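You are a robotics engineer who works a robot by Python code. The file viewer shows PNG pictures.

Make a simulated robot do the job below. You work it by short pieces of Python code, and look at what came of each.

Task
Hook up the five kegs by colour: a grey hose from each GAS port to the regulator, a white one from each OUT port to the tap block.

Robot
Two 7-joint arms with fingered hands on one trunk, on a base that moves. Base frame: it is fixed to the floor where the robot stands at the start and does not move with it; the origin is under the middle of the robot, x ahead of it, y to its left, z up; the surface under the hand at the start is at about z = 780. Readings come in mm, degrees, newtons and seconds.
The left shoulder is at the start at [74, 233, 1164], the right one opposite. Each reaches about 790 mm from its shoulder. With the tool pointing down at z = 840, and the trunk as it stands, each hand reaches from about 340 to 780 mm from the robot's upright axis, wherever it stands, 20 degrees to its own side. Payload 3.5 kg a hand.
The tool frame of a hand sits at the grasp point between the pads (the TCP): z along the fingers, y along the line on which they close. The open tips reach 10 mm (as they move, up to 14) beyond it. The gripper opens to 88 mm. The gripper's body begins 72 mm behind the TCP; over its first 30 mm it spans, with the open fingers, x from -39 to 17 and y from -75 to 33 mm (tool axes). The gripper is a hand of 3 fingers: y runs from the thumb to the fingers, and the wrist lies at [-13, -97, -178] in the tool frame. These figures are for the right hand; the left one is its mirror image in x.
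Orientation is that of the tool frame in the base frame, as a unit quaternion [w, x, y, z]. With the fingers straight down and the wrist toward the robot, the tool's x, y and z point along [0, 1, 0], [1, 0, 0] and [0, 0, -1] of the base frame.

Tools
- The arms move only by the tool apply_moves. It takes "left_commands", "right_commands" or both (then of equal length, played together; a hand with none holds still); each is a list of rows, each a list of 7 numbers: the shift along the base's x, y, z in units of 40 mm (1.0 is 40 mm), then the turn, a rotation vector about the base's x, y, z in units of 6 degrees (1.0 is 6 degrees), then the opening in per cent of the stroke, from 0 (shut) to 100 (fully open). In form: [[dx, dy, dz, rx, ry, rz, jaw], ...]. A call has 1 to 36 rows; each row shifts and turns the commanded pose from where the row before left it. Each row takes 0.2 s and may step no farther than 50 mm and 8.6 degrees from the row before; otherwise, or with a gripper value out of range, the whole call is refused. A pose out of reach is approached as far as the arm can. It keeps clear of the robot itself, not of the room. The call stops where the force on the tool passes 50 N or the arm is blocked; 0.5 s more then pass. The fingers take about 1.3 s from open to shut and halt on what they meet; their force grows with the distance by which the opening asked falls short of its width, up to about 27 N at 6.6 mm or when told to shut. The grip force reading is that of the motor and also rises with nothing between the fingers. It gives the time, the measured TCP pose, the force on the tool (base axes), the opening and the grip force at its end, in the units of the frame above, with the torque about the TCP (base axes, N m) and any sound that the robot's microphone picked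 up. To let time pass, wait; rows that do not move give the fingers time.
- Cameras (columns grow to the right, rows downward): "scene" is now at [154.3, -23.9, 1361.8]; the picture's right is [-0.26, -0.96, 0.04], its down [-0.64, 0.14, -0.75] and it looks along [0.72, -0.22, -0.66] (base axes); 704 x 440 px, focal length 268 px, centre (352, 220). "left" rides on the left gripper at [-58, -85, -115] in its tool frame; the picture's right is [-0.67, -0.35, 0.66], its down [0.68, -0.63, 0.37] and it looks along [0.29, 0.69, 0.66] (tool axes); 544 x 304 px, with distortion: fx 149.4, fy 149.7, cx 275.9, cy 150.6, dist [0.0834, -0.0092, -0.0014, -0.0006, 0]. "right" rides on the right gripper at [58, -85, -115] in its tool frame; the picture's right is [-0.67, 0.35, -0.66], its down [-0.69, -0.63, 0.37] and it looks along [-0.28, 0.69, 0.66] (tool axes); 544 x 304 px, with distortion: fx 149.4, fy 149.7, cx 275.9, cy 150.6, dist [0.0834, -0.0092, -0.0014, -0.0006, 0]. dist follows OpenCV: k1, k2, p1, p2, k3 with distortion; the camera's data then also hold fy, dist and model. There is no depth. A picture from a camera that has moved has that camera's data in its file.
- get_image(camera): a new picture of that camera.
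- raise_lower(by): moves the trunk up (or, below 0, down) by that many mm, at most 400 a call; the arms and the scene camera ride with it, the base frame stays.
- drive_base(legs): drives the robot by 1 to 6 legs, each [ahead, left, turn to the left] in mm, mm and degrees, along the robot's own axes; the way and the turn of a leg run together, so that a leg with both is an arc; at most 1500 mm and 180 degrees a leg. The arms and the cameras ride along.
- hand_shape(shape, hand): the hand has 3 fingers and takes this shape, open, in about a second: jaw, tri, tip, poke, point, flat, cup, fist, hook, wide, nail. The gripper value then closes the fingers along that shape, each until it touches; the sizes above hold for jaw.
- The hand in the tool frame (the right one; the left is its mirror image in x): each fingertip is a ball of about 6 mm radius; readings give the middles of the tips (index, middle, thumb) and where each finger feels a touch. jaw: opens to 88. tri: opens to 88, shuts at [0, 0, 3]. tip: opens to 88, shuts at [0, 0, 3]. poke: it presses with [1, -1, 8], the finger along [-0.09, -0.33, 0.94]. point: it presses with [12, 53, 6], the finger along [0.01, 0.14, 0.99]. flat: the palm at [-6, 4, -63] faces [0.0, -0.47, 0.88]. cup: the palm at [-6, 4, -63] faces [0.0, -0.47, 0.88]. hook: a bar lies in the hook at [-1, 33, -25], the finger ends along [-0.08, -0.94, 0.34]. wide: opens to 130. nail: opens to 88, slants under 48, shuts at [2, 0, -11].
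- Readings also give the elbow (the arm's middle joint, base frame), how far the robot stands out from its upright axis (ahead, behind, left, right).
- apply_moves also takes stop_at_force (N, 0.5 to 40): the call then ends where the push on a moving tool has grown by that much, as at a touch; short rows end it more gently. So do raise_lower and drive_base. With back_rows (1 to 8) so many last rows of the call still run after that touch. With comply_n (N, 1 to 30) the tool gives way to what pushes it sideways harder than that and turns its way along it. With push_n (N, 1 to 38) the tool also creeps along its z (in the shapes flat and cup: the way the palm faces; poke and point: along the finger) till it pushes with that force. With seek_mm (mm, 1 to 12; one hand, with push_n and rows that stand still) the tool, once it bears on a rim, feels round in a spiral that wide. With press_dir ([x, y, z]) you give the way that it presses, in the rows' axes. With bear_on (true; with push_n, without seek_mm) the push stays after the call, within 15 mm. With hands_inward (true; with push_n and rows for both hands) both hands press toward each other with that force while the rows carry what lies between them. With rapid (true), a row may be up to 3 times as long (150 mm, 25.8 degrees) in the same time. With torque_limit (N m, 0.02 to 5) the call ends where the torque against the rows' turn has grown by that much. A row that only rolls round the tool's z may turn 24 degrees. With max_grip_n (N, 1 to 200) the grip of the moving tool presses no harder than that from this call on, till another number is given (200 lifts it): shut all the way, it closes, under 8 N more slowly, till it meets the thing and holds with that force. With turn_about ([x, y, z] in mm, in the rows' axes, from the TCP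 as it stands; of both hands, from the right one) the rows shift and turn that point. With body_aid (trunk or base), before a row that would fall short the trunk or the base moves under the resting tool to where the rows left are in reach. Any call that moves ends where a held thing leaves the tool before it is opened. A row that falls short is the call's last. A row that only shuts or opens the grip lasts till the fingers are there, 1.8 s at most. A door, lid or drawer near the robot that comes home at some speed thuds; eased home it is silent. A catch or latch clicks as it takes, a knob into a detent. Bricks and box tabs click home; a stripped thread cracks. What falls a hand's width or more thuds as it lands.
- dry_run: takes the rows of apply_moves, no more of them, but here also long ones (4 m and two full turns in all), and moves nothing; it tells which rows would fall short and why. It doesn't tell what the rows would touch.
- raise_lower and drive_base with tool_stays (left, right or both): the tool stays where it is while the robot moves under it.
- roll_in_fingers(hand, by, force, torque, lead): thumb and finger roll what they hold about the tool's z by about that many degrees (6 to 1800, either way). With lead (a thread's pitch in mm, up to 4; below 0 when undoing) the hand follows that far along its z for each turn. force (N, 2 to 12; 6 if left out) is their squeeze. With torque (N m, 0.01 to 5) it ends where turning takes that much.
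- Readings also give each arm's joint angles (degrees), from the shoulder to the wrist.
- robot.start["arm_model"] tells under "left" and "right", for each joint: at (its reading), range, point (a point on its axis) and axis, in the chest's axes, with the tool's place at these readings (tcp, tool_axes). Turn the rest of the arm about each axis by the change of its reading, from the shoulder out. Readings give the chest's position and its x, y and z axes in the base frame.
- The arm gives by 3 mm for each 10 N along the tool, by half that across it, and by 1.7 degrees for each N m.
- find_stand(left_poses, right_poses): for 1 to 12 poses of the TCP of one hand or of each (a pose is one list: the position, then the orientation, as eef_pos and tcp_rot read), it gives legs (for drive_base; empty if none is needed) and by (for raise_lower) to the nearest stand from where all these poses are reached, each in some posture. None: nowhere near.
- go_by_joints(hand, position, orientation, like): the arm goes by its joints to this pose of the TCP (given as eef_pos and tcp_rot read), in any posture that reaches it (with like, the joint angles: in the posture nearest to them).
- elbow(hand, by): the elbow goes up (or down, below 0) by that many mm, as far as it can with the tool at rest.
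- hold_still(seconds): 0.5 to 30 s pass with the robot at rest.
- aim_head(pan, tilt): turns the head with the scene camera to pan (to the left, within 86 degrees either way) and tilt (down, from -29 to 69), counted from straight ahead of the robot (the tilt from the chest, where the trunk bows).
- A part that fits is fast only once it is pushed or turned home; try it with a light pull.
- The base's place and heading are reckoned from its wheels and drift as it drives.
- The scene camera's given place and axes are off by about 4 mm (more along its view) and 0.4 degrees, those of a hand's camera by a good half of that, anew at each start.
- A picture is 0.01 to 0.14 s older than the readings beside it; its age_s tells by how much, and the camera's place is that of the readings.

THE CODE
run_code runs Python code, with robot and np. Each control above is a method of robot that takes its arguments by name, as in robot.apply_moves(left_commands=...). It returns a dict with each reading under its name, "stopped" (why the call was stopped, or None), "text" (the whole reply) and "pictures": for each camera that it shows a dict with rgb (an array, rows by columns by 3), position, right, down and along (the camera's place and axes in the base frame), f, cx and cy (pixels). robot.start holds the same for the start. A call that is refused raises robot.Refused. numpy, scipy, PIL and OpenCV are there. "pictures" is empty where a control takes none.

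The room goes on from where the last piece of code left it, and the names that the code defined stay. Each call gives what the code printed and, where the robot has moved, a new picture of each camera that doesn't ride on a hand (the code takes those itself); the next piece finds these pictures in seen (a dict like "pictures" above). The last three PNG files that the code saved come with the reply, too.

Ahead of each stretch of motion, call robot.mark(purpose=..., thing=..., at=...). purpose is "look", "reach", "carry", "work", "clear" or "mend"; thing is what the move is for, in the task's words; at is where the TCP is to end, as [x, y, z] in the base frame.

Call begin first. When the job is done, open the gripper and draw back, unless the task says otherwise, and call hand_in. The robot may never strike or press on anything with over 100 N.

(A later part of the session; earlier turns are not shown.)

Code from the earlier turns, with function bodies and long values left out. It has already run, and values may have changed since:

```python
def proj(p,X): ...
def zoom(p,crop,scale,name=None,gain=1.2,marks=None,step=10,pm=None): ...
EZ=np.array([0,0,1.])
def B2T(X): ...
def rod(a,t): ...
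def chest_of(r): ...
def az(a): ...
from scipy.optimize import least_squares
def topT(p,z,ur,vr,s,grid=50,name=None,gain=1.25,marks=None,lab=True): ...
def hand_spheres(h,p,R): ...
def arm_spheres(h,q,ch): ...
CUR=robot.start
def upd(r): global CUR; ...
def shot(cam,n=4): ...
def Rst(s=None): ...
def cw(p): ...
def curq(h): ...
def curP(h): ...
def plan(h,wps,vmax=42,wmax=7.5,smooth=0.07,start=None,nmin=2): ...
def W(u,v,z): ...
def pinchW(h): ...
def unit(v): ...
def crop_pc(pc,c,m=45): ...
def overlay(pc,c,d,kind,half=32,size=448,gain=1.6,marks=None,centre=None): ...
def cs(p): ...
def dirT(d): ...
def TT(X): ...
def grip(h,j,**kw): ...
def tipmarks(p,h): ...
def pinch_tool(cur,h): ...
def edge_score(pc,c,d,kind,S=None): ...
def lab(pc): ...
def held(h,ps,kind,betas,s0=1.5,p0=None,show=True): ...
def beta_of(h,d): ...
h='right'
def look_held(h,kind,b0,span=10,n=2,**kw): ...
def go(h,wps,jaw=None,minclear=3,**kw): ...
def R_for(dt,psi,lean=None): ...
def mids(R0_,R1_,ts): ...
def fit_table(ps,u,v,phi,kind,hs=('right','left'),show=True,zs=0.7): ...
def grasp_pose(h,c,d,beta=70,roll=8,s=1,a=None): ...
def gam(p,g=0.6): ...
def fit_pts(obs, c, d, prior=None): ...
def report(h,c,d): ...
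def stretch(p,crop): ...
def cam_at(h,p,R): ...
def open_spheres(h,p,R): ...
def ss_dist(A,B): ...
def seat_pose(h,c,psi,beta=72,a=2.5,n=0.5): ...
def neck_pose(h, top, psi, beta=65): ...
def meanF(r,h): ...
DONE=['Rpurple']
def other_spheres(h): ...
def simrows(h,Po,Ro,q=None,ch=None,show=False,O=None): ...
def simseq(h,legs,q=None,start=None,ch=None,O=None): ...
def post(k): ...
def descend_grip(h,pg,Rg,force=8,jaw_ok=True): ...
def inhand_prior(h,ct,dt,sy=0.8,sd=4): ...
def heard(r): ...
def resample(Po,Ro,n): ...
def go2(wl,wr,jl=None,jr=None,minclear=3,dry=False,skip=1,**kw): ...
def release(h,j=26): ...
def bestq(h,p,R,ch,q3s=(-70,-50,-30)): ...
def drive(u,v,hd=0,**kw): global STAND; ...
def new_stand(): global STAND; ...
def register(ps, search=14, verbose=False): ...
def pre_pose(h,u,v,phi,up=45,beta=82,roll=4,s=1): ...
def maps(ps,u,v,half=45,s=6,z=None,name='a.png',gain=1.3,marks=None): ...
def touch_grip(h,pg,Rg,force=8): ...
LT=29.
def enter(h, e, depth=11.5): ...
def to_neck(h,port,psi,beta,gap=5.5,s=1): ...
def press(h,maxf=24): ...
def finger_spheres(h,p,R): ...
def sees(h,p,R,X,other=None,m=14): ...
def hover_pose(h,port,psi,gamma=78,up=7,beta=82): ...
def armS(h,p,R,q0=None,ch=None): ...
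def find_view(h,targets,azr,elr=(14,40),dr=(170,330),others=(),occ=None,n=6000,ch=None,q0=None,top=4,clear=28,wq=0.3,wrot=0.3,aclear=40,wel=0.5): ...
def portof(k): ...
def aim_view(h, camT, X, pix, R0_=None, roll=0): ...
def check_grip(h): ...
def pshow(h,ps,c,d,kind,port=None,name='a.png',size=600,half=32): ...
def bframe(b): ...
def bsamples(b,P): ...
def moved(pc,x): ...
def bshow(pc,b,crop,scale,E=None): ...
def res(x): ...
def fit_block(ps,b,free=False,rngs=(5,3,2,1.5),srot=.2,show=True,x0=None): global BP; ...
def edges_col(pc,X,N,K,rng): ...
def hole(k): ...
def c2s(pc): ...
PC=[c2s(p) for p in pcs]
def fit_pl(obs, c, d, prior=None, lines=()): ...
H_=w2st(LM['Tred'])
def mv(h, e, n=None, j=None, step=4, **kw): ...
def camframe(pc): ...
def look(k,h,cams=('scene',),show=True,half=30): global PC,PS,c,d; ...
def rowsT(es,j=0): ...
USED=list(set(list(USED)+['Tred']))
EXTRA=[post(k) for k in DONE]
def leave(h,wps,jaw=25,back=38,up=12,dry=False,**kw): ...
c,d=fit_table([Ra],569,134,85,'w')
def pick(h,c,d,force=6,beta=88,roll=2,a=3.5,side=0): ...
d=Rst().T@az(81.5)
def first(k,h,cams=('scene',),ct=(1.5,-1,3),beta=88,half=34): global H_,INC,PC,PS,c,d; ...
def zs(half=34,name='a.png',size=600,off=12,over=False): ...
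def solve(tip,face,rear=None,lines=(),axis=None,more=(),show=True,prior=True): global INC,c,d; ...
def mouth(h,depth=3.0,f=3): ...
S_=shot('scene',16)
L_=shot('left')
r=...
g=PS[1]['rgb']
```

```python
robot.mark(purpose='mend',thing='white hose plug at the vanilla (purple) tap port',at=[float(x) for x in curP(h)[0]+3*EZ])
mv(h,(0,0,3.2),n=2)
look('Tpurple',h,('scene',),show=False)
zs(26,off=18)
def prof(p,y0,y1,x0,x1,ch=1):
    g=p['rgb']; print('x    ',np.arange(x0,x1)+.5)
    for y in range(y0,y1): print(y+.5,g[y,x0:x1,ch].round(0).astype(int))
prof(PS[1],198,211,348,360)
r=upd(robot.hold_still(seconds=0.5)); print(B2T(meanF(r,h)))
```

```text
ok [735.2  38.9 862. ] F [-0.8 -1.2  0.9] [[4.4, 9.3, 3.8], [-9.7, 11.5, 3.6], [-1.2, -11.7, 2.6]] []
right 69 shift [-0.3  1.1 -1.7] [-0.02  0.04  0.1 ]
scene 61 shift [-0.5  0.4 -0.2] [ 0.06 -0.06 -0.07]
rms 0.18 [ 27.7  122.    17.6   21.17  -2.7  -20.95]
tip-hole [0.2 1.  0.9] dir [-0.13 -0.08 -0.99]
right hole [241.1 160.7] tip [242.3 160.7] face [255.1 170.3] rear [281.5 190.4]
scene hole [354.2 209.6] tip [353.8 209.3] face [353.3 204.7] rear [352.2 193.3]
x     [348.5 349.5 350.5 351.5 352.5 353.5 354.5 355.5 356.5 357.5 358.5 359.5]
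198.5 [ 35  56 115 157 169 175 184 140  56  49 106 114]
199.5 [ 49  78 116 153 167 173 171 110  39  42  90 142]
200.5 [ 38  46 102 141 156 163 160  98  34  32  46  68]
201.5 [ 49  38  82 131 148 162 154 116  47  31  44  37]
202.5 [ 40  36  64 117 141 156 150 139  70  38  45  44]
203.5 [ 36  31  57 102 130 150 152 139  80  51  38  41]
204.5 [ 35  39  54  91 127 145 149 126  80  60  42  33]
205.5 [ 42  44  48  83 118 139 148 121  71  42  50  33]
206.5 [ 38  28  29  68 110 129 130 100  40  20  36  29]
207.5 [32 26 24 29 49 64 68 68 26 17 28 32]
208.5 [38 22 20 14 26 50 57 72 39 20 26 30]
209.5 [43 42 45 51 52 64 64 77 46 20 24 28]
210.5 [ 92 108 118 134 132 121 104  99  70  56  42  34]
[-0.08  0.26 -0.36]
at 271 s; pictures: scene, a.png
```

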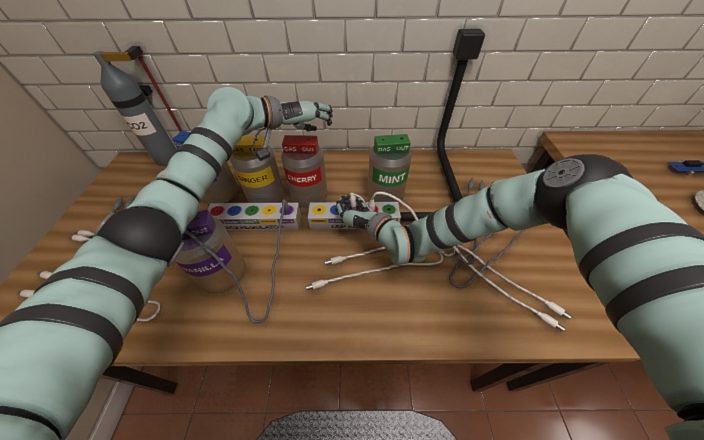

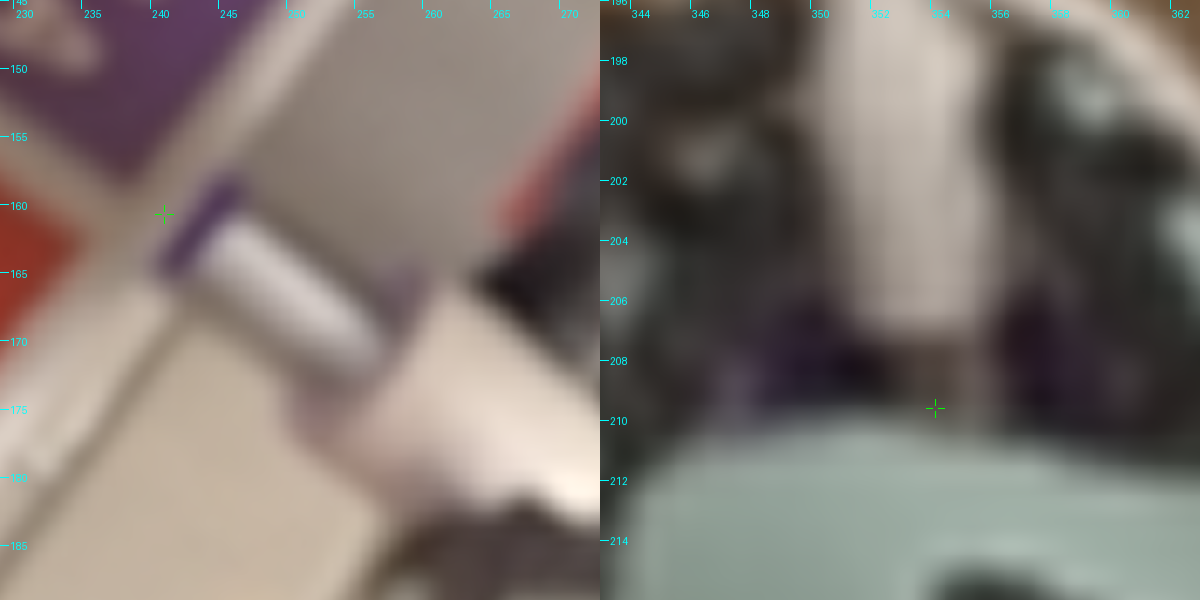

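```python
solve((243.6,161.7),(255.3,170.6),None,[(352.9,199.5),(353.6,204),(354.45,208.5),(354.45,208.5)],None,show=False)
```

```text
res [-0.3 -0.6  0.4  0.8 -0.4  0.1  0.1  0.1] tip sd [1.2 0.7 0.4]
beta 95 dir [-0.27 -0.15 -0.95] tip-hole [-3.1 -1.4  2.1] body-hole [ 4.8  3.  29.7]
at 271 s; pictures: none, as the robot has not moved
```

```python
print(TT(PC[2]['position']) if len(PC)>2 else TT(cs(L_)['position']))
```

```text
[ 738.5  211.2 1017. ]
at 271 s; pictures: none, as the robot has not moved
```

```python
pr_,Rr_=curP('right'); SR=arm_spheres('right',curq('right'),chest_of(CUR))[0]
def occ_at(k,psi=3,gamma=79,h='right'):
    p,R=hover_pose(h,portof(k),psi,gamma=gamma,up=4,beta=88); return np.vstack([finger_spheres(h,p,R),hand_spheres(h,p,R)])
X1=portof('Tpurple'); X2=portof('Tgreen')
for cam in[(770,205,1020),(785,200,1022),(795,190,1025),(790,170,1025)]:
    for pix in[(470,50),(440,60)]:
        p,R=aim_view('left',cam,X1,pix); Po,Ro=plan('left',[(p,R)]); s=simrows('left',Po[1:],Ro[1:])
        pc=cam_at('left',p,R); e1=Rst().T@az(0)
        print(cam,pix,TT(p).round(0),len(Po)-1,s['clear'],s['err'],s['marg'],[sees('left',p,R,X+2*EZ,occ_at(k)) for X,k in((X1,'Tpurple'),(X2,'Tgreen'))],proj(pc,X2)[0].round(0),[np.linalg.norm(proj(pc,X+e1)[0]-proj(pc,X)[0]).round(2) for X in(X1,X2)],round(ss_dist(arm_spheres('left',s['qend'],chest_of(CUR))[0],SR)))
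```

```text
(770, 205, 1020) (470, 50) [871.  98. 979.] 4 (3, 'red', 2) 0.176 3 [False, False] [396.  50.] [np.float64(1.73), np.float64(1.0)] 151
(770, 205, 1020) (440, 60) [867.  97. 971.] 5 (1, 'red', 3) 0.178 19 [False, False] [377.  58.] [np.float64(1.45), np.float64(0.89)] 133
(785, 200, 1022) (470, 50) [880.  89. 975.] 5 (-2, 'red', 3) 0.269 5 [False, True] [393.  53.] [np.float64(1.7), np.float64(0.97)] 133
(785, 200, 1022) (440, 60) [875.  89. 967.] 5 (1, 'red', 3) 0.293 4 [False, True] [374.  61.] [np.float64(1.43), np.float64(0.86)] 120
(795, 190, 1025) (470, 50) [885.  78. 972.] 5 (9, 'red', 3) 0.346 4 [False, True] [390.  55.] [np.float64(1.69), np.float64(0.96)] 127
(795, 190, 1025) (440, 60) [880.  78. 964.] 6 (7, 'red', 2) 0.351 9 [False, True] [371.  62.] [np.float64(1.42), np.float64(0.85)] 103
(790, 170, 1025) (470, 50) [880.  62. 965.] 5 (12, 'red', 3) 0.33 2 [False, True] [384.  53.] [np.float64(1.77), np.float64(0.99)] 119
(790, 170, 1025) (440, 60) [875.  63. 957.] 6 (11, 'red', 3) 0.334 9 [False, True] [366.  61.] [np.float64(1.49), np.float64(0.88)] 103
at 271 s; pictures: none, as the robot has not moved
```

```python
o=find_view('left',[X1+2*EZ,X2+2*EZ],(55,100),elr=(15,55),dr=(170,330),others=[SR],occ=[occ_at('Tpurple'),occ_at('Tgreen')],n=14000,top=6,clear=22,wq=.6,wrot=.6,wel=.3)
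print(curq('left'))
o2=find_view('left',[X1+2*EZ],(55,100),elr=(15,55),dr=(170,330),others=[SR],occ=[occ_at('Tpurple')],n=6000,top=4,clear=22,wq=.6,wrot=.6,wel=.3)
```

```text
Traceback (most recent call last):
  File "code123", line 1, in <module>
    o=find_view('left',[X1+2*EZ,X2+2*EZ],(55,100),elr=(15,55),dr=(170,330),others=[SR],occ=[occ_at('Tpurple'),occ_at('Tgreen')],n=14000,top=6,clear=22,wq=.6,wrot=.6,wel=.3)
  File "code79", line 20, in find_view
    a=rs.uniform(*azr); e=np.radians(rs.uniform(*elr)); L=rs.uniform(*dr); w=Rst().T@az(a)*np.cos(e)+EZ*np.sin(e); o=X+L*w
      ^^^^^^^^^^
AttributeError: 'dict' object has no attribute 'uniform'
at 271 s; pictures: none, as the robot has not moved
```

```python
rs=np.random.default_rng(1)
o=find_view('left',[X1+2*EZ,X2+2*EZ],(55,100),elr=(15,55),dr=(170,330),others=[SR],occ=[occ_at('Tpurple'),occ_at('Tgreen')],n=14000,top=6,clear=22,wq=.6,wrot=.6,wel=.3)
print(curq('left'))
```

```text
1 found
tcp [ 850.   61. 1001.] cam [ 807.  206. 1025.] az 71 el 41 L 298 rot 72 sc 0.73 [  84.   17.  -24.   25.  113.  -76. -144.] [284.  48.]
[ 73.3  26.  -23.7  42.4 117.1 -58.4 -79.7]
at 271 s; pictures: none, as the robot has not moved
```

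```python
pl_,Rl_=curP('left'); camT=TT(cam_at('left',pl_,Rl_)['position'])
best=None
for dc in[(0,0,0),(6,0,2),(12,0,4)]:
  for roll in(-8,0,8):
    p,R=aim_view('left',camT+np.array(dc),X1,(505,50),roll=roll); Po,Ro=plan('left',[(p,R)]); s=simrows('left',Po[1:],Ro[1:]); print(dc,roll,TT(p).round(0),s,proj(cam_at('left',p,R),X2)[0].round(0))
```

```text
(0, 0, 0) -8 [858. 127. 986.] {'qend': array([ 76.,  26., -29.,  38., 112., -57., -71.]), 'err': 0.0, 'marg': 36, 'clear': (8, 'red', 2)} [434.  32.]
(0, 0, 0) 0 [850. 114. 997.] {'qend': array([ 75.,  26., -26.,  40., 115., -60., -79.]), 'err': 0.0, 'marg': 38, 'clear': (18, 'red', 2)} [427.  41.]
(0, 0, 0) 8 [ 841.  103. 1008.] {'qend': array([ 74.,  25., -24.,  42., 118., -63., -86.]), 'err': 0.0, 'marg': 39, 'clear': (25, 'red', 2)} [421.  50.]
(6, 0, 2) -8 [862. 125. 985.] {'qend': array([ 79.,  24., -28.,  31., 115., -60., -75.]), 'err': 0.0, 'marg': 29, 'clear': (8, 'red', 2)} [432.  33.]
(6, 0, 2) 0 [855. 113. 997.] {'qend': array([ 78.,  24., -25.,  33., 117., -63., -82.]), 'err': 0.0, 'marg': 31, 'clear': (18, 'red', 2)} [426.  43.]
(6, 0, 2) 8 [ 845.  101. 1008.] {'qend': array([ 77.,  24., -23.,  36., 120., -66., -88.]), 'err': 0.0, 'marg': 34, 'clear': (25, 'red', 2)} [420.  52.]
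(12, 0, 4) -8 [866. 123. 985.] {'qend': array([ 85.,  21., -26.,  18., 117., -64., -81.]), 'err': 0.0, 'marg': 16, 'clear': (8, 'red', 2)} [431.  35.]
(12, 0, 4) 0 [859. 111. 996.] {'qend': array([ 82.,  21., -24.,  24., 120., -66., -86.]), 'err': 0.0, 'marg': 22, 'clear': (18, 'red', 2)} [425.  44.]
(12, 0, 4) 8 [ 849.  100. 1007.] {'qend': array([ 81.,  22., -22.,  28., 122., -69., -91.]), 'err': 0.0, 'marg': 26, 'clear': (25, 'red', 2)} [420.  53.]
at 271 s; pictures: none, as the robot has not moved
```

```python
pl,Rl=aim_view('left',camT+np.array([6,0,2]),X1,(505,50),roll=7)
pp,RR=curP(h); tip=c+LT*d; Ry=rod(EZ,np.radians(10)); sh=W(2,1,1.5)-W(0,0,0)
pr2=tip+Ry@(pp-tip)+sh; Rr2=Ry@RR
robot.mark(purpose='look',thing='white plug over the vanilla (purple) tap port',at=[float(x) for x in pr2])
r=go2([(pl,Rl)],[(pr2,Rr2)],vmax=10,wmax=3.5)
look('Tpurple',h,('scene','left'),show=False); zs(26,off=20)
```

```text
5 rows (7, 'post2', 2, 'right', 4) 0 [ 77.  24. -23.  36. 120. -66. -87.] [  94.   29. -127.   79.  -46.  -53.  102.] 
t 273.3 stop=None | T [ 846.2  104.4 1005.2] F [ 0.5 -0.5  0.5] w 24.9 gf 0.1 q [ 76  24 -23  38 119 -66 -86] || right_touch: [[5.1, 6.7, 2.9], [-9.3, 7.9, 3.3], [-0.8, -8.1, 3.2]] ; left joints allow a turn about the tool's z of: [10.0, -40.0] ; right joints allow a turn about the tool's z of: [120.0, -60.0]
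t 273.3 stop=None | T [735.6  40.9 864.6] F [-0.5 -0.4 -0.1] w 9.2 gf 6.0 q [  94   31 -125   80  -47  -51   99] || right_touch: [[5.1, 6.7, 2.9], [-9.3, 7.9, 3.3], [-0.8, -8.1, 3.2]] ; left joints allow a turn about the tool's z of: [10.0, -40.0] ; right joints allow a turn about the tool's z of: [120.0, -60.0]
right 66 shift [ 2.2  0.3 -1.1] [0.01 0.02 0.05]
scene 44 shift [-1.   0.1  0.6] [ 0.02 -0.04 -0.01]
left 31 shift [-0.  -0.5 -4.3] [-0.16  0.03  0.07]
rms 0.2 [ 27.7  122.    17.6   21.17  -2.7  -20.95]
tip-hole [-0.4 -0.5  4.2] dir [-0.25 -0.2  -0.95]
right hole [239.8 158.7] tip [243.5 161.5] face [255.5 171. ] rear [279.2 190. ]
scene hole [354.1 209.7] tip [354.3 208.8] face [353.  203.7] rear [350.1 191.6]
left hole [504.8  48.1] tip [498.9  47.3] face [479.2  52.5] rear [434.2  64.3]
at 273 s; pictures: scene, a.png
```

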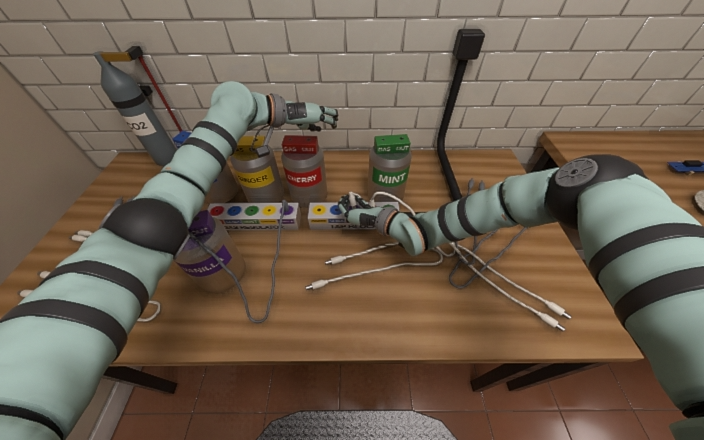

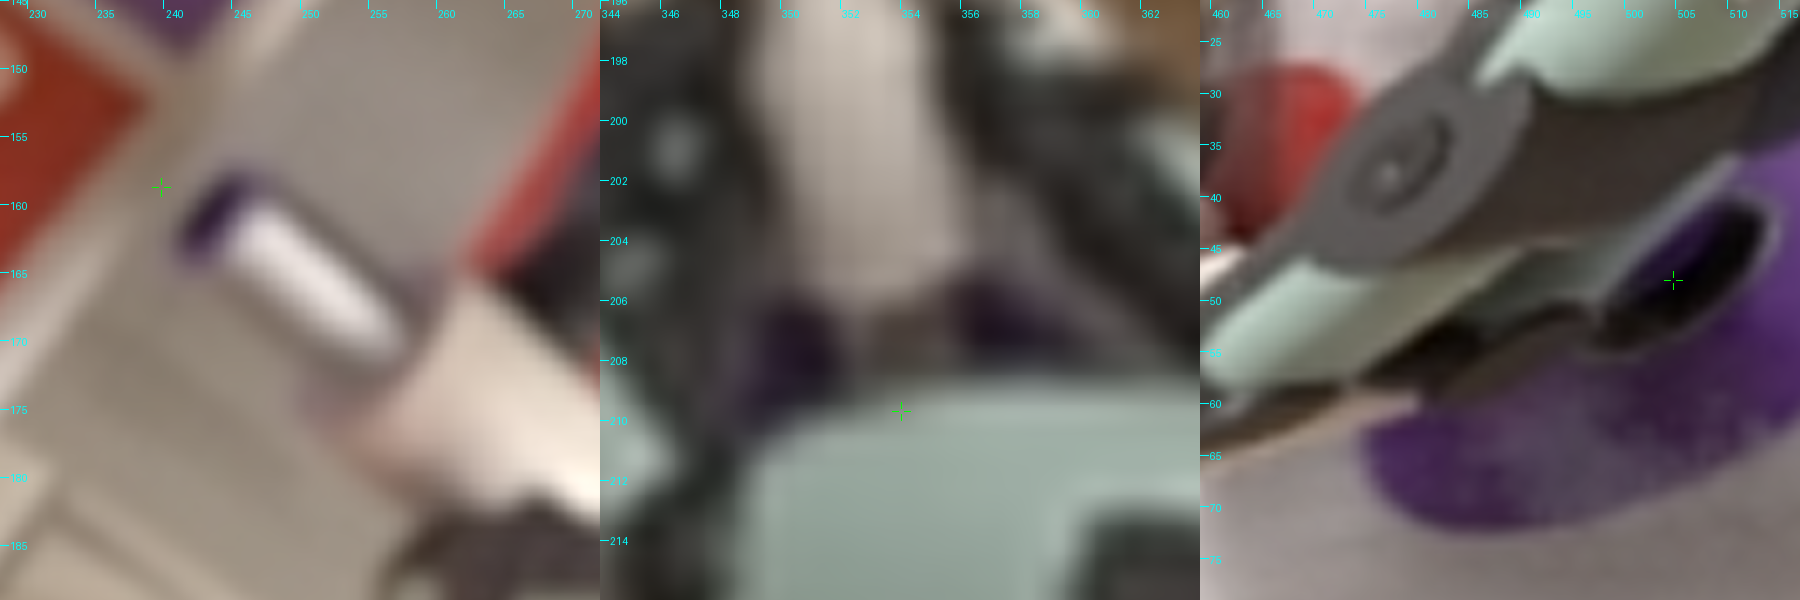

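```python
robot.mark(purpose='work',thing='white hose plug into the vanilla (purple) tap port',at=[float(x) for x in H_+np.array([0,0,20])])
r=upd(robot.apply_moves(right_commands=rowsT([(0,0,-1.6)]*3+[(-.3,-.2,-1.3)]*2),stop_at_force=2.5)); print(r['stopped'] is not None,TT(curP(h)[0]),B2T(r['right_force']),CUR['right_fingertips'])
look('Tpurple',h,('scene','left'),half=26)
```

```text
True [736.4  40.8 858.7] [0.41 0.04 0.7 ] [[4.4, 9.3, 3.8], [-9.7, 11.5, 3.6], [-0.8, -12.3, 3.0]]
right 64 shift [ 2.  -0.2 -2.4] [0.06 0.02 0.03]
scene 46 shift [-0.7  0.1  0.2] [-0.01 -0.03  0.03]
left 31 shift [-0.1 -0.8 -3.9] [-0.05  0.1   0.17]
rms 0.2 [ 27.7  122.    17.6   21.17  -2.7  -20.95]
tip-hole [-0.1 -0.1 -0.7] dir [-0.25 -0.2  -0.95]
at 275 s; pictures: scene, a.png
```

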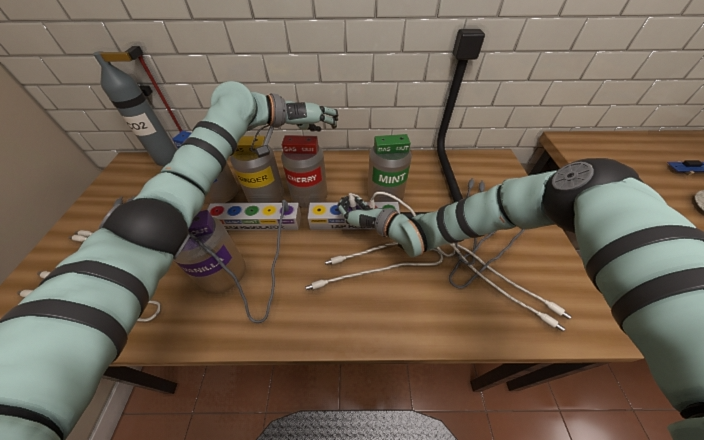

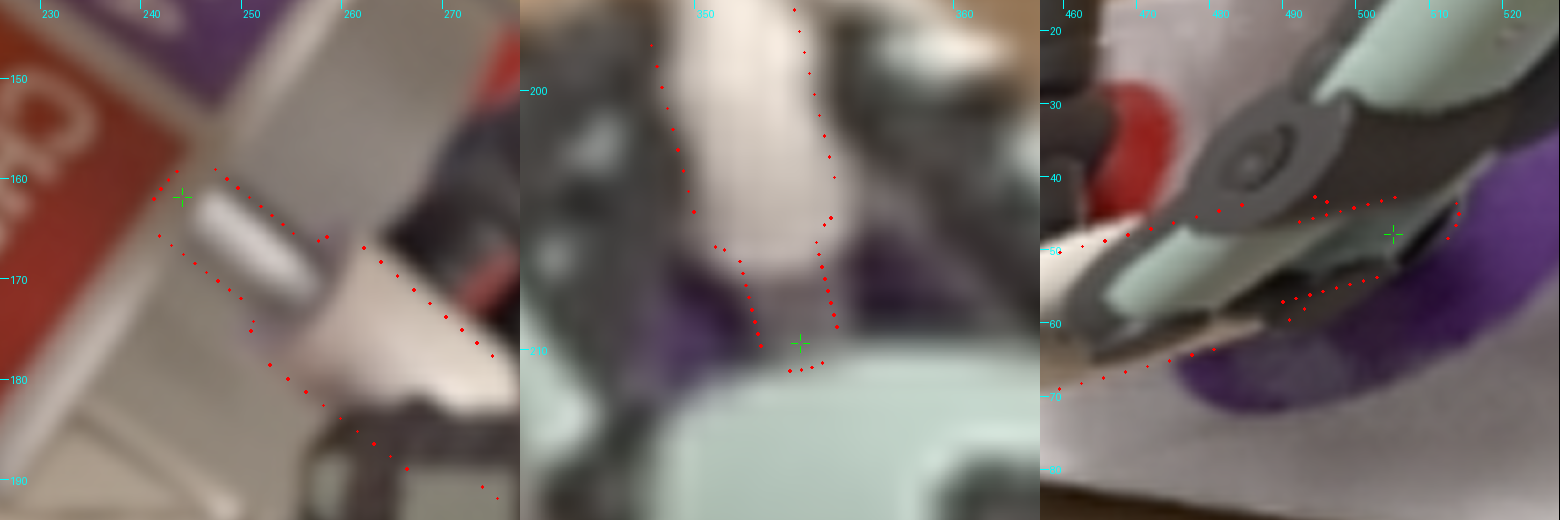

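```python
r=upd(robot.apply_moves(right_commands=rowsT([(-1.1,-.85,0)]*6+[(0,0,0)]*2),push_n=3.5,press_dir=[0,0,-1])); print(r['stopped'],TT(curP(h)[0]),B2T(r['right_force']),CUR['right_fingertips'])
look('Tpurple',h,('scene','left'),show=False); zs(26,off=14)
```

```text
None [730.2  38.2 861.1] [2.52 1.25 4.1 ] [[4.8, 9.5, 3.5], [-9.7, 11.7, 1.6], [-0.8, -12.3, 3.0]]
right 71 shift [ 0.9  0.3 -0.8] [-0.02  0.02 -0.  ]
scene 58 shift [-0.9  0.1  0.3] [-0.03 -0.03  0.05]
left 35 shift [-0.4 -0.8 -4.3] [-0.1   0.06  0.17]
rms 0.23 [ 27.7  122.    17.6   21.17  -2.7  -20.95]
tip-hole [-6.4 -3.8  0. ] dir [-0.24 -0.2  -0.95]
right hole [241.9 163. ] tip [243.5 161.5] face [255.5 171. ] rear [279.2 190. ]
scene hole [354.2 209.7] tip [355.7 211.5] face [354.5 206.5] rear [351.6 194.5]
left hole [504.1  48.4] tip [506.1  38.9] face [486.3  44. ] rear [441.   55.7]
at 277 s; pictures: scene, a.png
```

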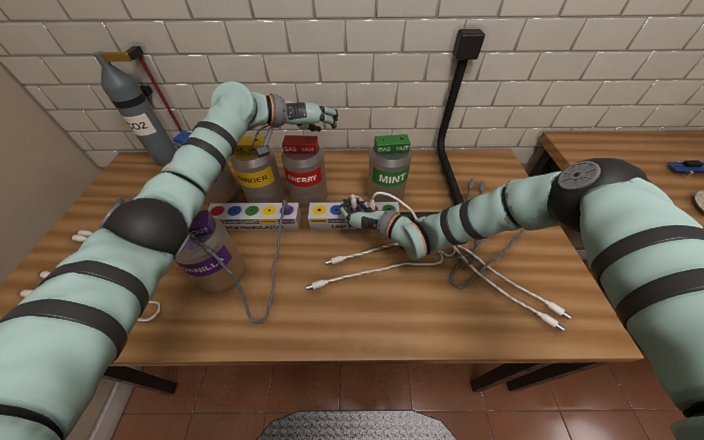

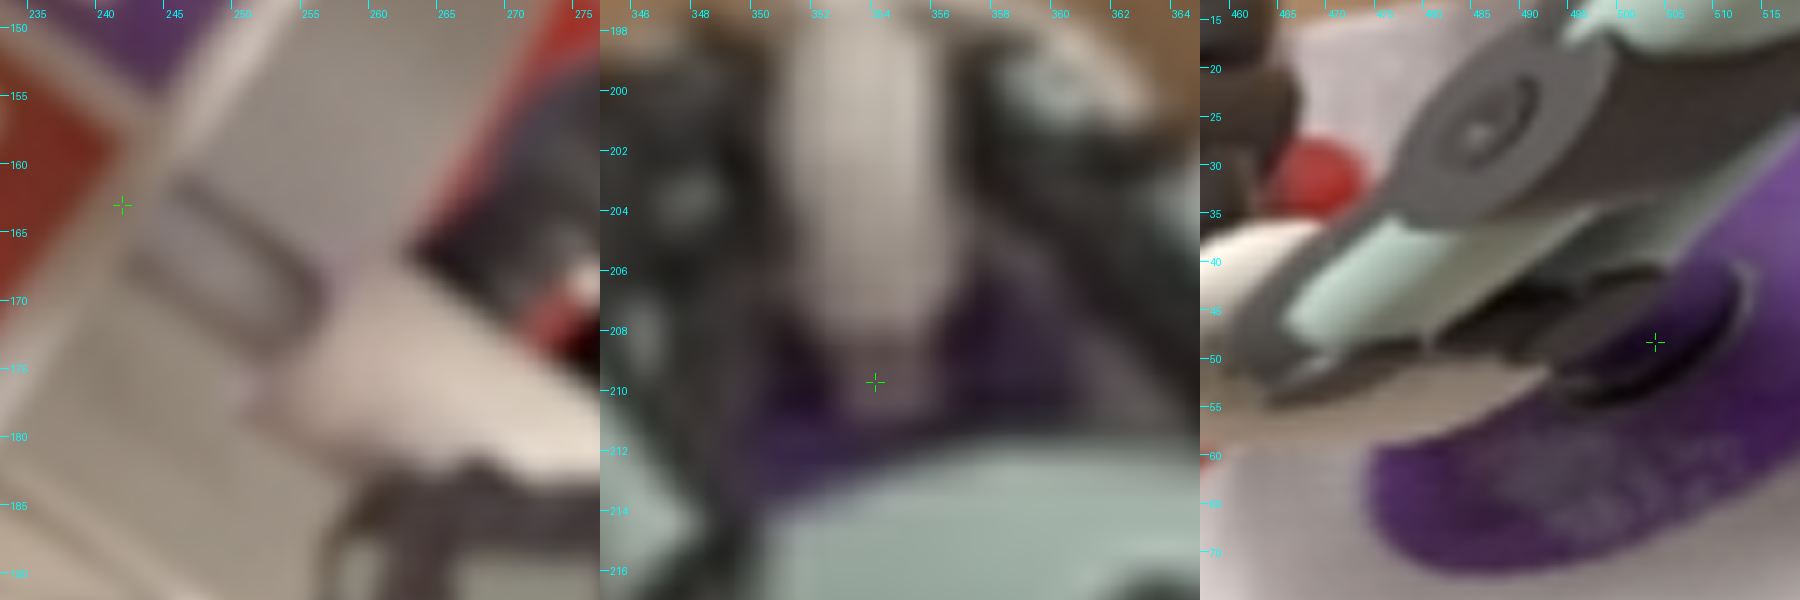

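```python
r=upd(robot.apply_moves(right_commands=rowsT([(0,0,0)]*2+[(.45,.45,0)]*6+[(0,0,0)]*2),push_n=1.3,press_dir=[0,0,-1])); print(r['stopped'],TT(curP(h)[0]),B2T(meanF(r,h)),CUR['right_fingertips'])
look('Tpurple',h,('scene','left'),show=False); zs(26,off=14)
```

```text
None [732.2  38.6 860.3] [0.67 0.02 0.4 ] [[4.8, 9.5, 3.5], [-9.7, 11.7, 1.6], [-0.8, -12.3, 3.0]]
right 70 shift [ 1.2  0.1 -2.5] [ 0.07 -0.    0.01]
scene 53 shift [-0.4  0.1 -0.1] [-0.02 -0.03  0.04]
left 34 shift [-0.3 -0.5 -4.4] [-0.15  0.07  0.17]
rms 0.24 [ 27.7  122.    17.6   21.17  -2.7  -20.95]
tip-hole [-3.7 -2.6  0.3] dir [-0.25 -0.2  -0.95]
right hole [242.6 162. ] tip [243.5 161.5] face [255.5 171. ] rear [279.2 190. ]
scene hole [354.1 209.8] tip [355.1 210.7] face [353.9 205.7] rear [350.9 193.7]
left hole [504.5  48.2] tip [504.8  42.8] face [485.   47.9] rear [439.9  59.6]
at 280 s; pictures: scene, a.png
```

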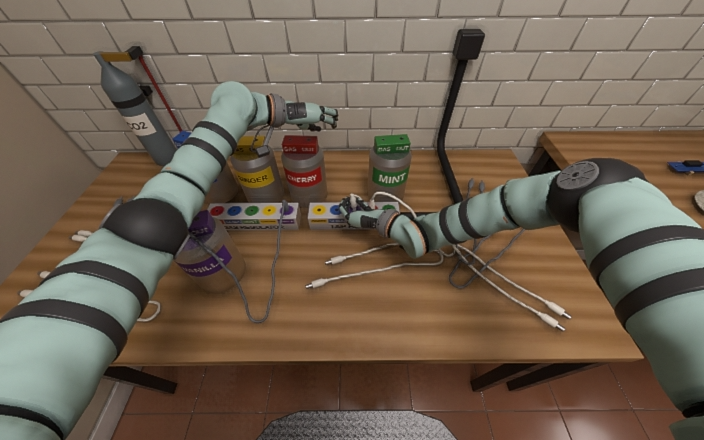

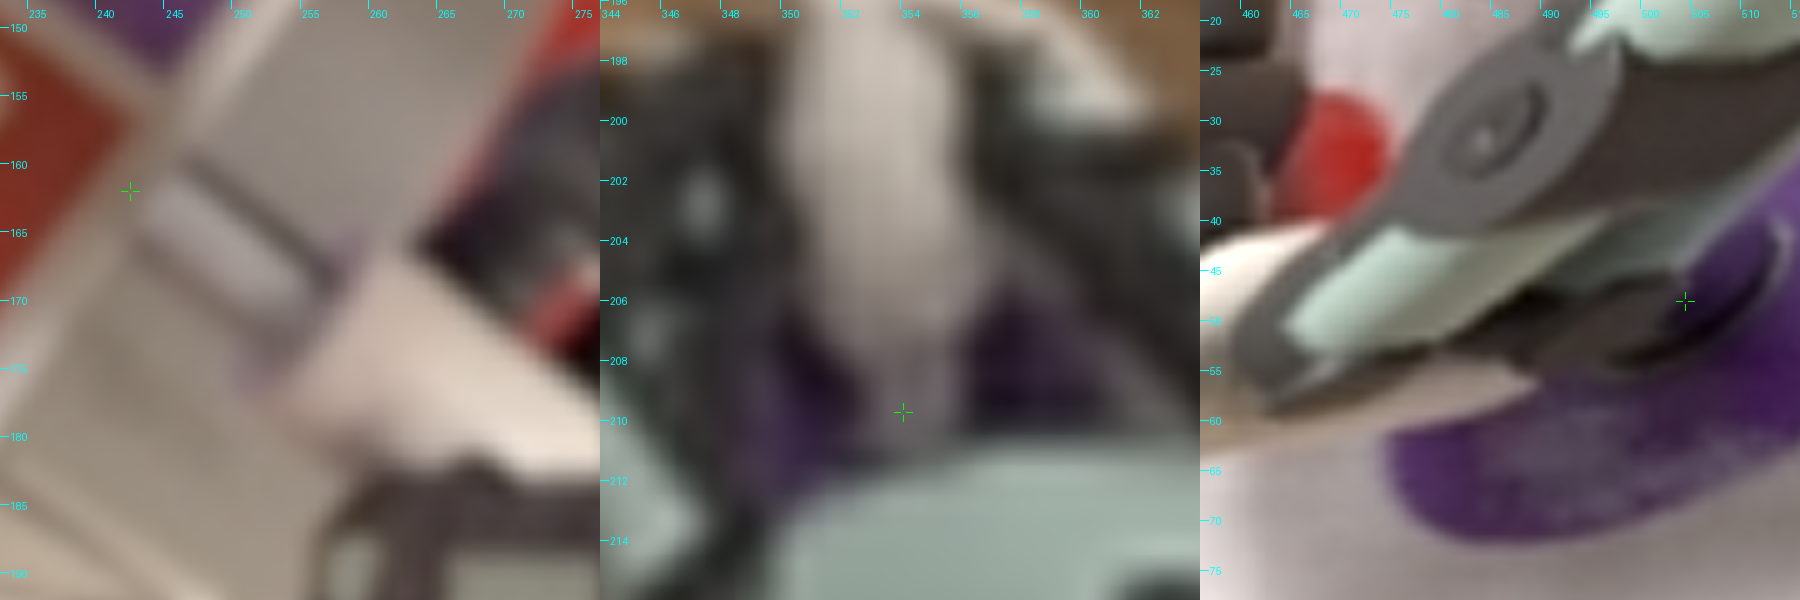

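```python
pb=curP(h)[0]
r=upd(robot.apply_moves(right_commands=rowsT([(0,.3,-1.2)]*2+[(0,0,-1.3)]*3),stop_at_force=8,max_grip_n=8)); print(r['stopped'] is not None,B2T(curP(h)[0]-pb),B2T(r['right_force']),CUR['right_fingertips'])
look('Tpurple',h,('scene','left'),show=False); zs(26,off=14)
```

```text
False [-0.11  3.48 -3.4 ] [0.49 2.74 6.8 ] [[6.6, 10.2, 4.1], [-9.1, 11.5, 3.8], [-2.8, -12.2, 2.0]]
right 67 shift [ 0.9  1.2 -1.6] [ 0.08  0.01 -0.  ]
scene 58 shift [-1.   0.   0.6] [-0.02 -0.03  0.05]
left 33 shift [-0.7 -0.9 -4. ] [-0.07  0.13  0.24]
rms 0.22 [ 27.7  122.    17.6   21.17  -2.7  -20.95]
tip-hole [-4.1 -0.2 -3.7] dir [-0.24 -0.2  -0.95]
right hole [244.8 166.1] tip [243.5 161.5] face [255.5 171. ] rear [279.2 190. ]
scene hole [354.2 209.7] tip [354.3 211.8] face [353.1 206.9] rear [350.2 195. ]
left hole [503.8  49. ] tip [513.3  43.1] face [493.3  48.1] rear [447.6  59.7]
at 281 s; pictures: scene, a.png
```

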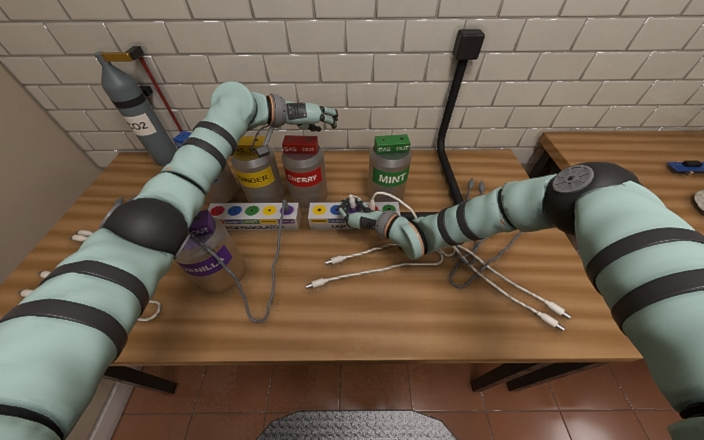

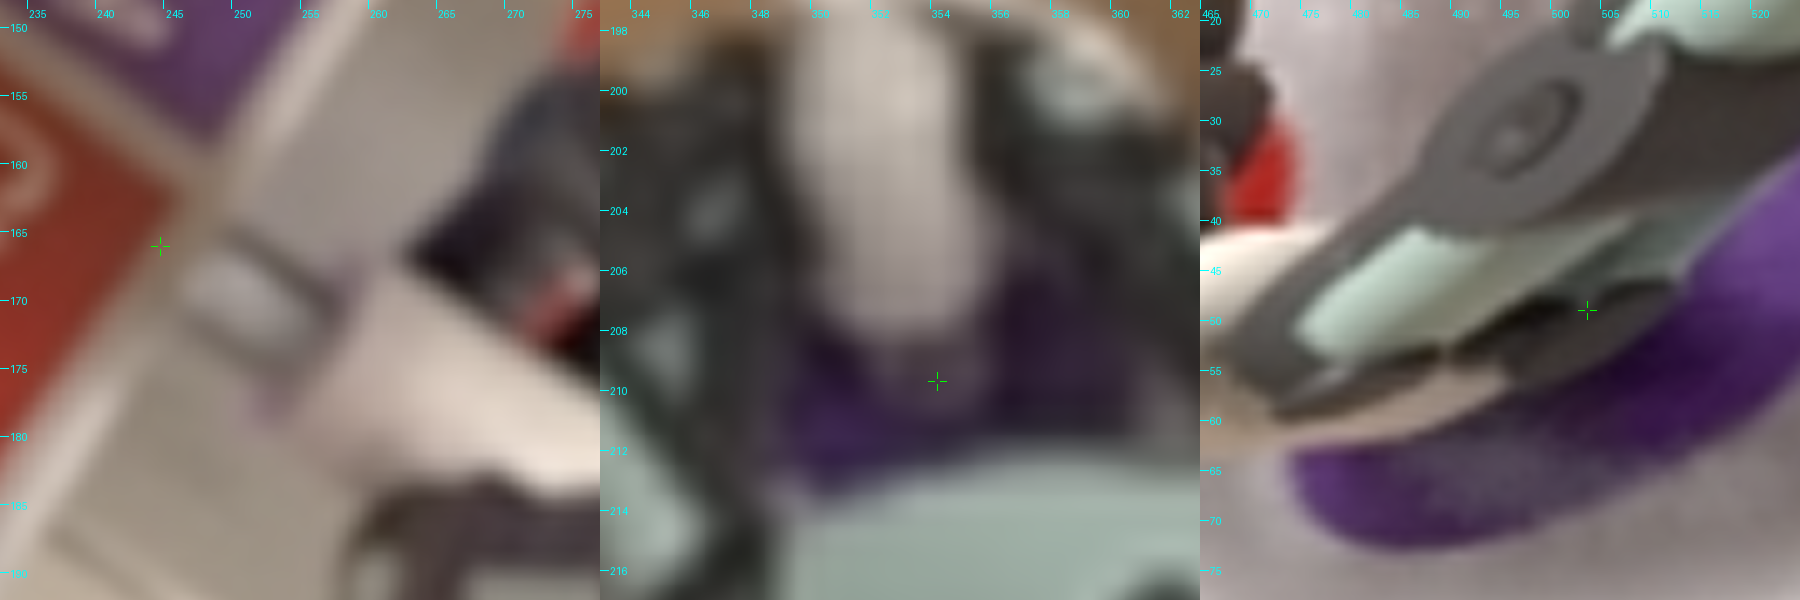

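```python
def lean(own,sc,show=True):
    # the axis goes through the hole; own, sc: pixels on the axis in the hand's and the scene's picture
    def res(x):
        dd=unit(W(x[0],x[1],1)-W(0,0,0)); r=[]
        for pc,uvs in((PC[0],own),(PC[1],sc)):
            q0=proj(pc,H_)[0]; t=unit(proj(pc,H_+25*dd)[0]-q0)
            for uv in uvs: w=np.array(uv)-q0; r.append((t[0]*w[1]-t[1]*w[0])*(2.5 if pc['cam']=='scene' else 1))
        return r
    x=least_squares(res,[0,0]).x; print('lean of the top',x.round(2)); return x
x=lean([(255.3,173),(266,178.3)],[(352.1,200),(352.7,205)])
e=-x*24; n=6
r=upd(robot.apply_moves(right_commands=rowsT([(e[0]/n,e[1]/n,0)]*n+[(0,0,0)]*2),push_n=6,press_dir=[0,0,-1])); print(r['stopped'],TT(curP(h)[0]),B2T(meanF(r,h)),CUR['right_fingertips'])
look('Tpurple',h,('scene',),show=False); zs(26,off=14)
```

```text
lean of the top [0.04 0.17]
None [730.9  38.2 855.6] [0.26 3.08 4.37] [[6.6, 10.2, 4.1], [-9.1, 11.1, 3.1], [-2.8, -12.2, 2.0]]
right 67 shift [ 0.8  0.5 -1.3] [ 0.06 -0.01  0.02]
scene 62 shift [-1.2  0.2  0.9] [-0.02 -0.02  0.04]
rms 0.19 [ 27.7  122.    17.6   21.17  -2.7  -20.95]
tip-hole [-5.2 -4.5 -5. ] dir [-0.24 -0.2  -0.95]
right hole [247.  164.9] tip [243.5 161.5] face [255.5 171. ] rear [279.2 190. ]
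scene hole [354.3 209.7] tip [356.  212.4] face [354.8 207.5] rear [351.9 195.6]
at 283 s; pictures: scene, a.png
```

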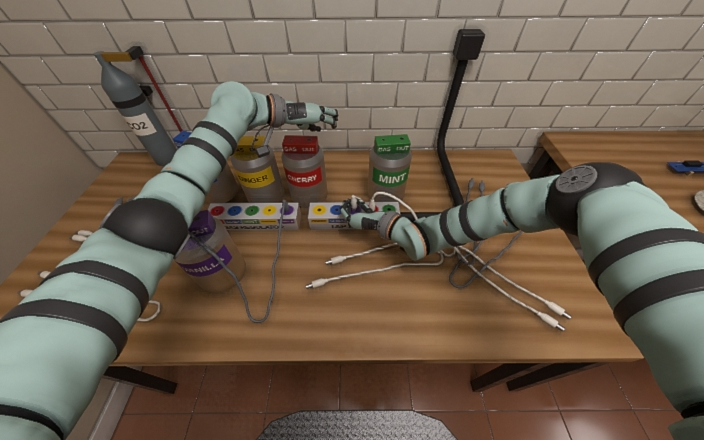

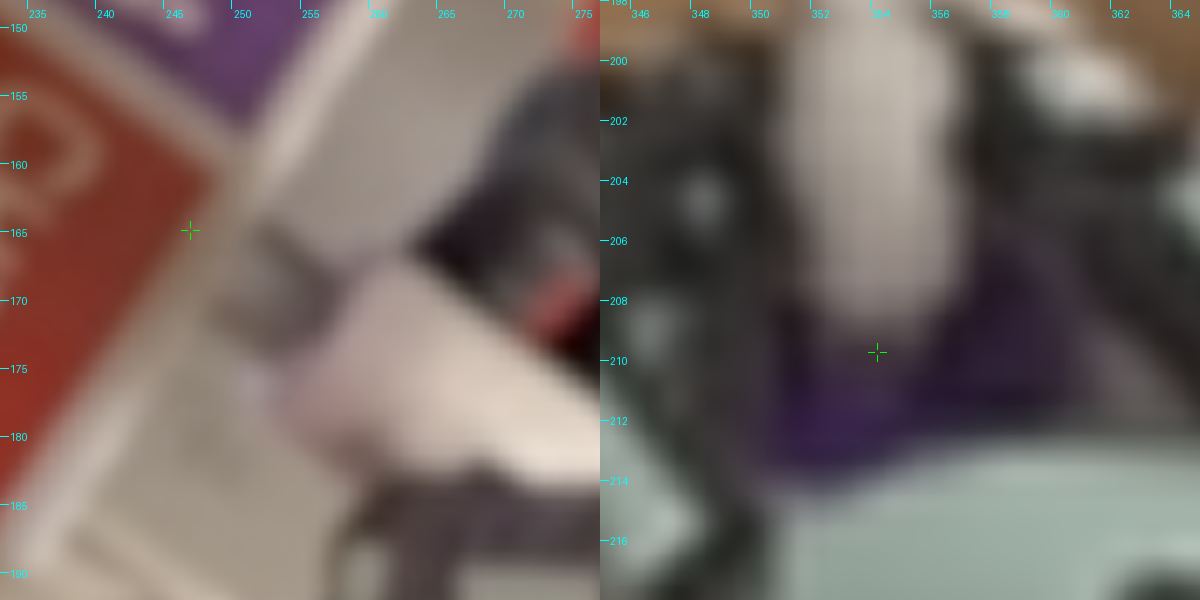

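```python
pb=curP(h)[0]; pp,RR=curP(h); piv=RR@np.array([0,-1,3.])
rows=[list(np.array([0,0,-1.4])/40)+[0,0,-2.2/6,0]]*6
r=upd(robot.apply_moves(right_commands=rows,turn_about=[float(x) for x in piv],stop_at_force=8,max_grip_n=9)); print(r['stopped'] is not None,B2T(curP(h)[0]-pb),B2T(r['right_force']),B2T(r['right_ft_torque']),CUR['right_fingertips'])
look('Tpurple',h,('scene',),show=False); zs(26,off=14)
```

```text
False [-1.35 -0.39 -6.3 ] [-0.62  1.69  9.1 ] [ 0.04 -0.02  0.01] [[5.1, 9.5, 3.7], [-8.6, 11.9, 3.4], [-3.1, -11.9, 1.8]]
right 70 shift [ 0.2 -0.2 -1.9] [ 0.06 -0.02  0.03]
scene 71 shift [-0.6  0.1  0.1] [ 0.01 -0.03  0.01]
rms 0.17 [ 27.7  122.    17.6   21.17  -2.7  -20.95]
tip-hole [ -6.5  -2.9 -11.8] dir [-0.28 -0.13 -0.95]
right hole [252.2 169.2] tip [243.5 161.5] face [255.5 171. ] rear [279.2 190. ]
scene hole [354.2 209.7] tip [355.3 214.4] face [354.5 209.4] rear [352.6 197.2]
at 285 s; pictures: scene, a.png
```

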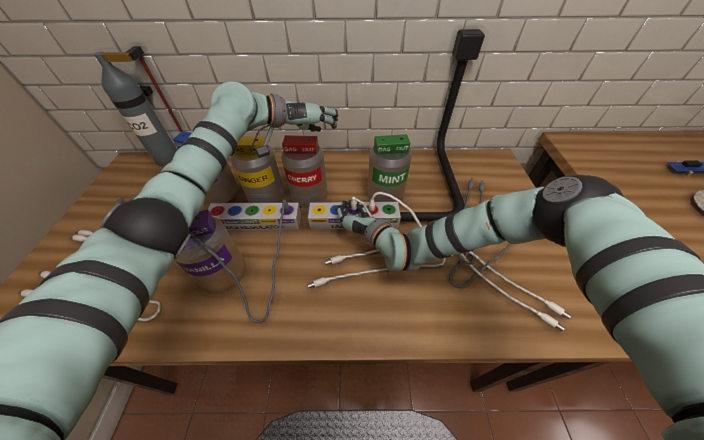

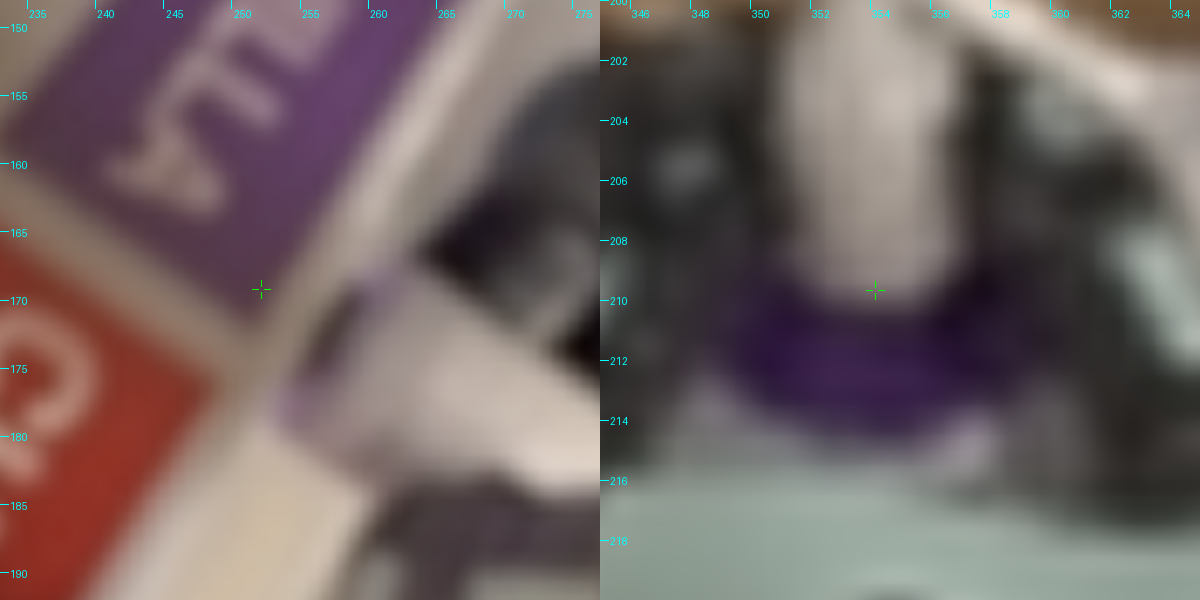

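```python
def home(k,h,psi,beta=68,gap=5.5,sh=(0,0)):
    port=portof(k)+W(sh[0],sh[1],0)-W(0,0,0)
    robot.mark(purpose='work',thing='press the plug home in the port '+NAME[k],at=[float(x) for x in port+np.array([0,0,25])])
    pn=to_neck(h,port,psi,beta,gap=gap); ok=press(h); print('SNAP' if ok else 'no snap')
    if ok:
        global USED,EXTRA
        DONE.append(k); USED=list(set(list(USED)+[k])); EXTRA=[post(x) for x in DONE]
    return ok
FL={'red':'cherry (red)','green':'mint (green)','yellow':'ginger (yellow)','blue':'soda (blue)','purple':'vanilla (purple)'}
NAME={a+c:FL[c]+' '+b for c in FL for a,b in(('T','on the tap block'),('R','on the regulator'),('G','keg GAS'),('O','keg OUT'))}
home('Tpurple',h,0,sh=(-1,0))
Sa=shot('scene',8)
topT(cw(gam(Sa,.8)),786,(400,950),(-520,60),2.2,name='a.png',grid=20)
```

```text
neck off [ 2.7  -0.75 -4.22] None
  -> [-0.97 -1.78 -4.92]
shut [[5.4, 11.2, 4.0], [-9.2, 2.2, 5.2], [0.0, -9.9, 3.2]] [None, None, [3.5, -5.1, 3.8]]
False F [-0.75 -0.28 18.8 ] moved [ 0.03 -2.12 -8.8 ] ['heard: snap']
SNAP
at 291 s; pictures: scene, a.png
```

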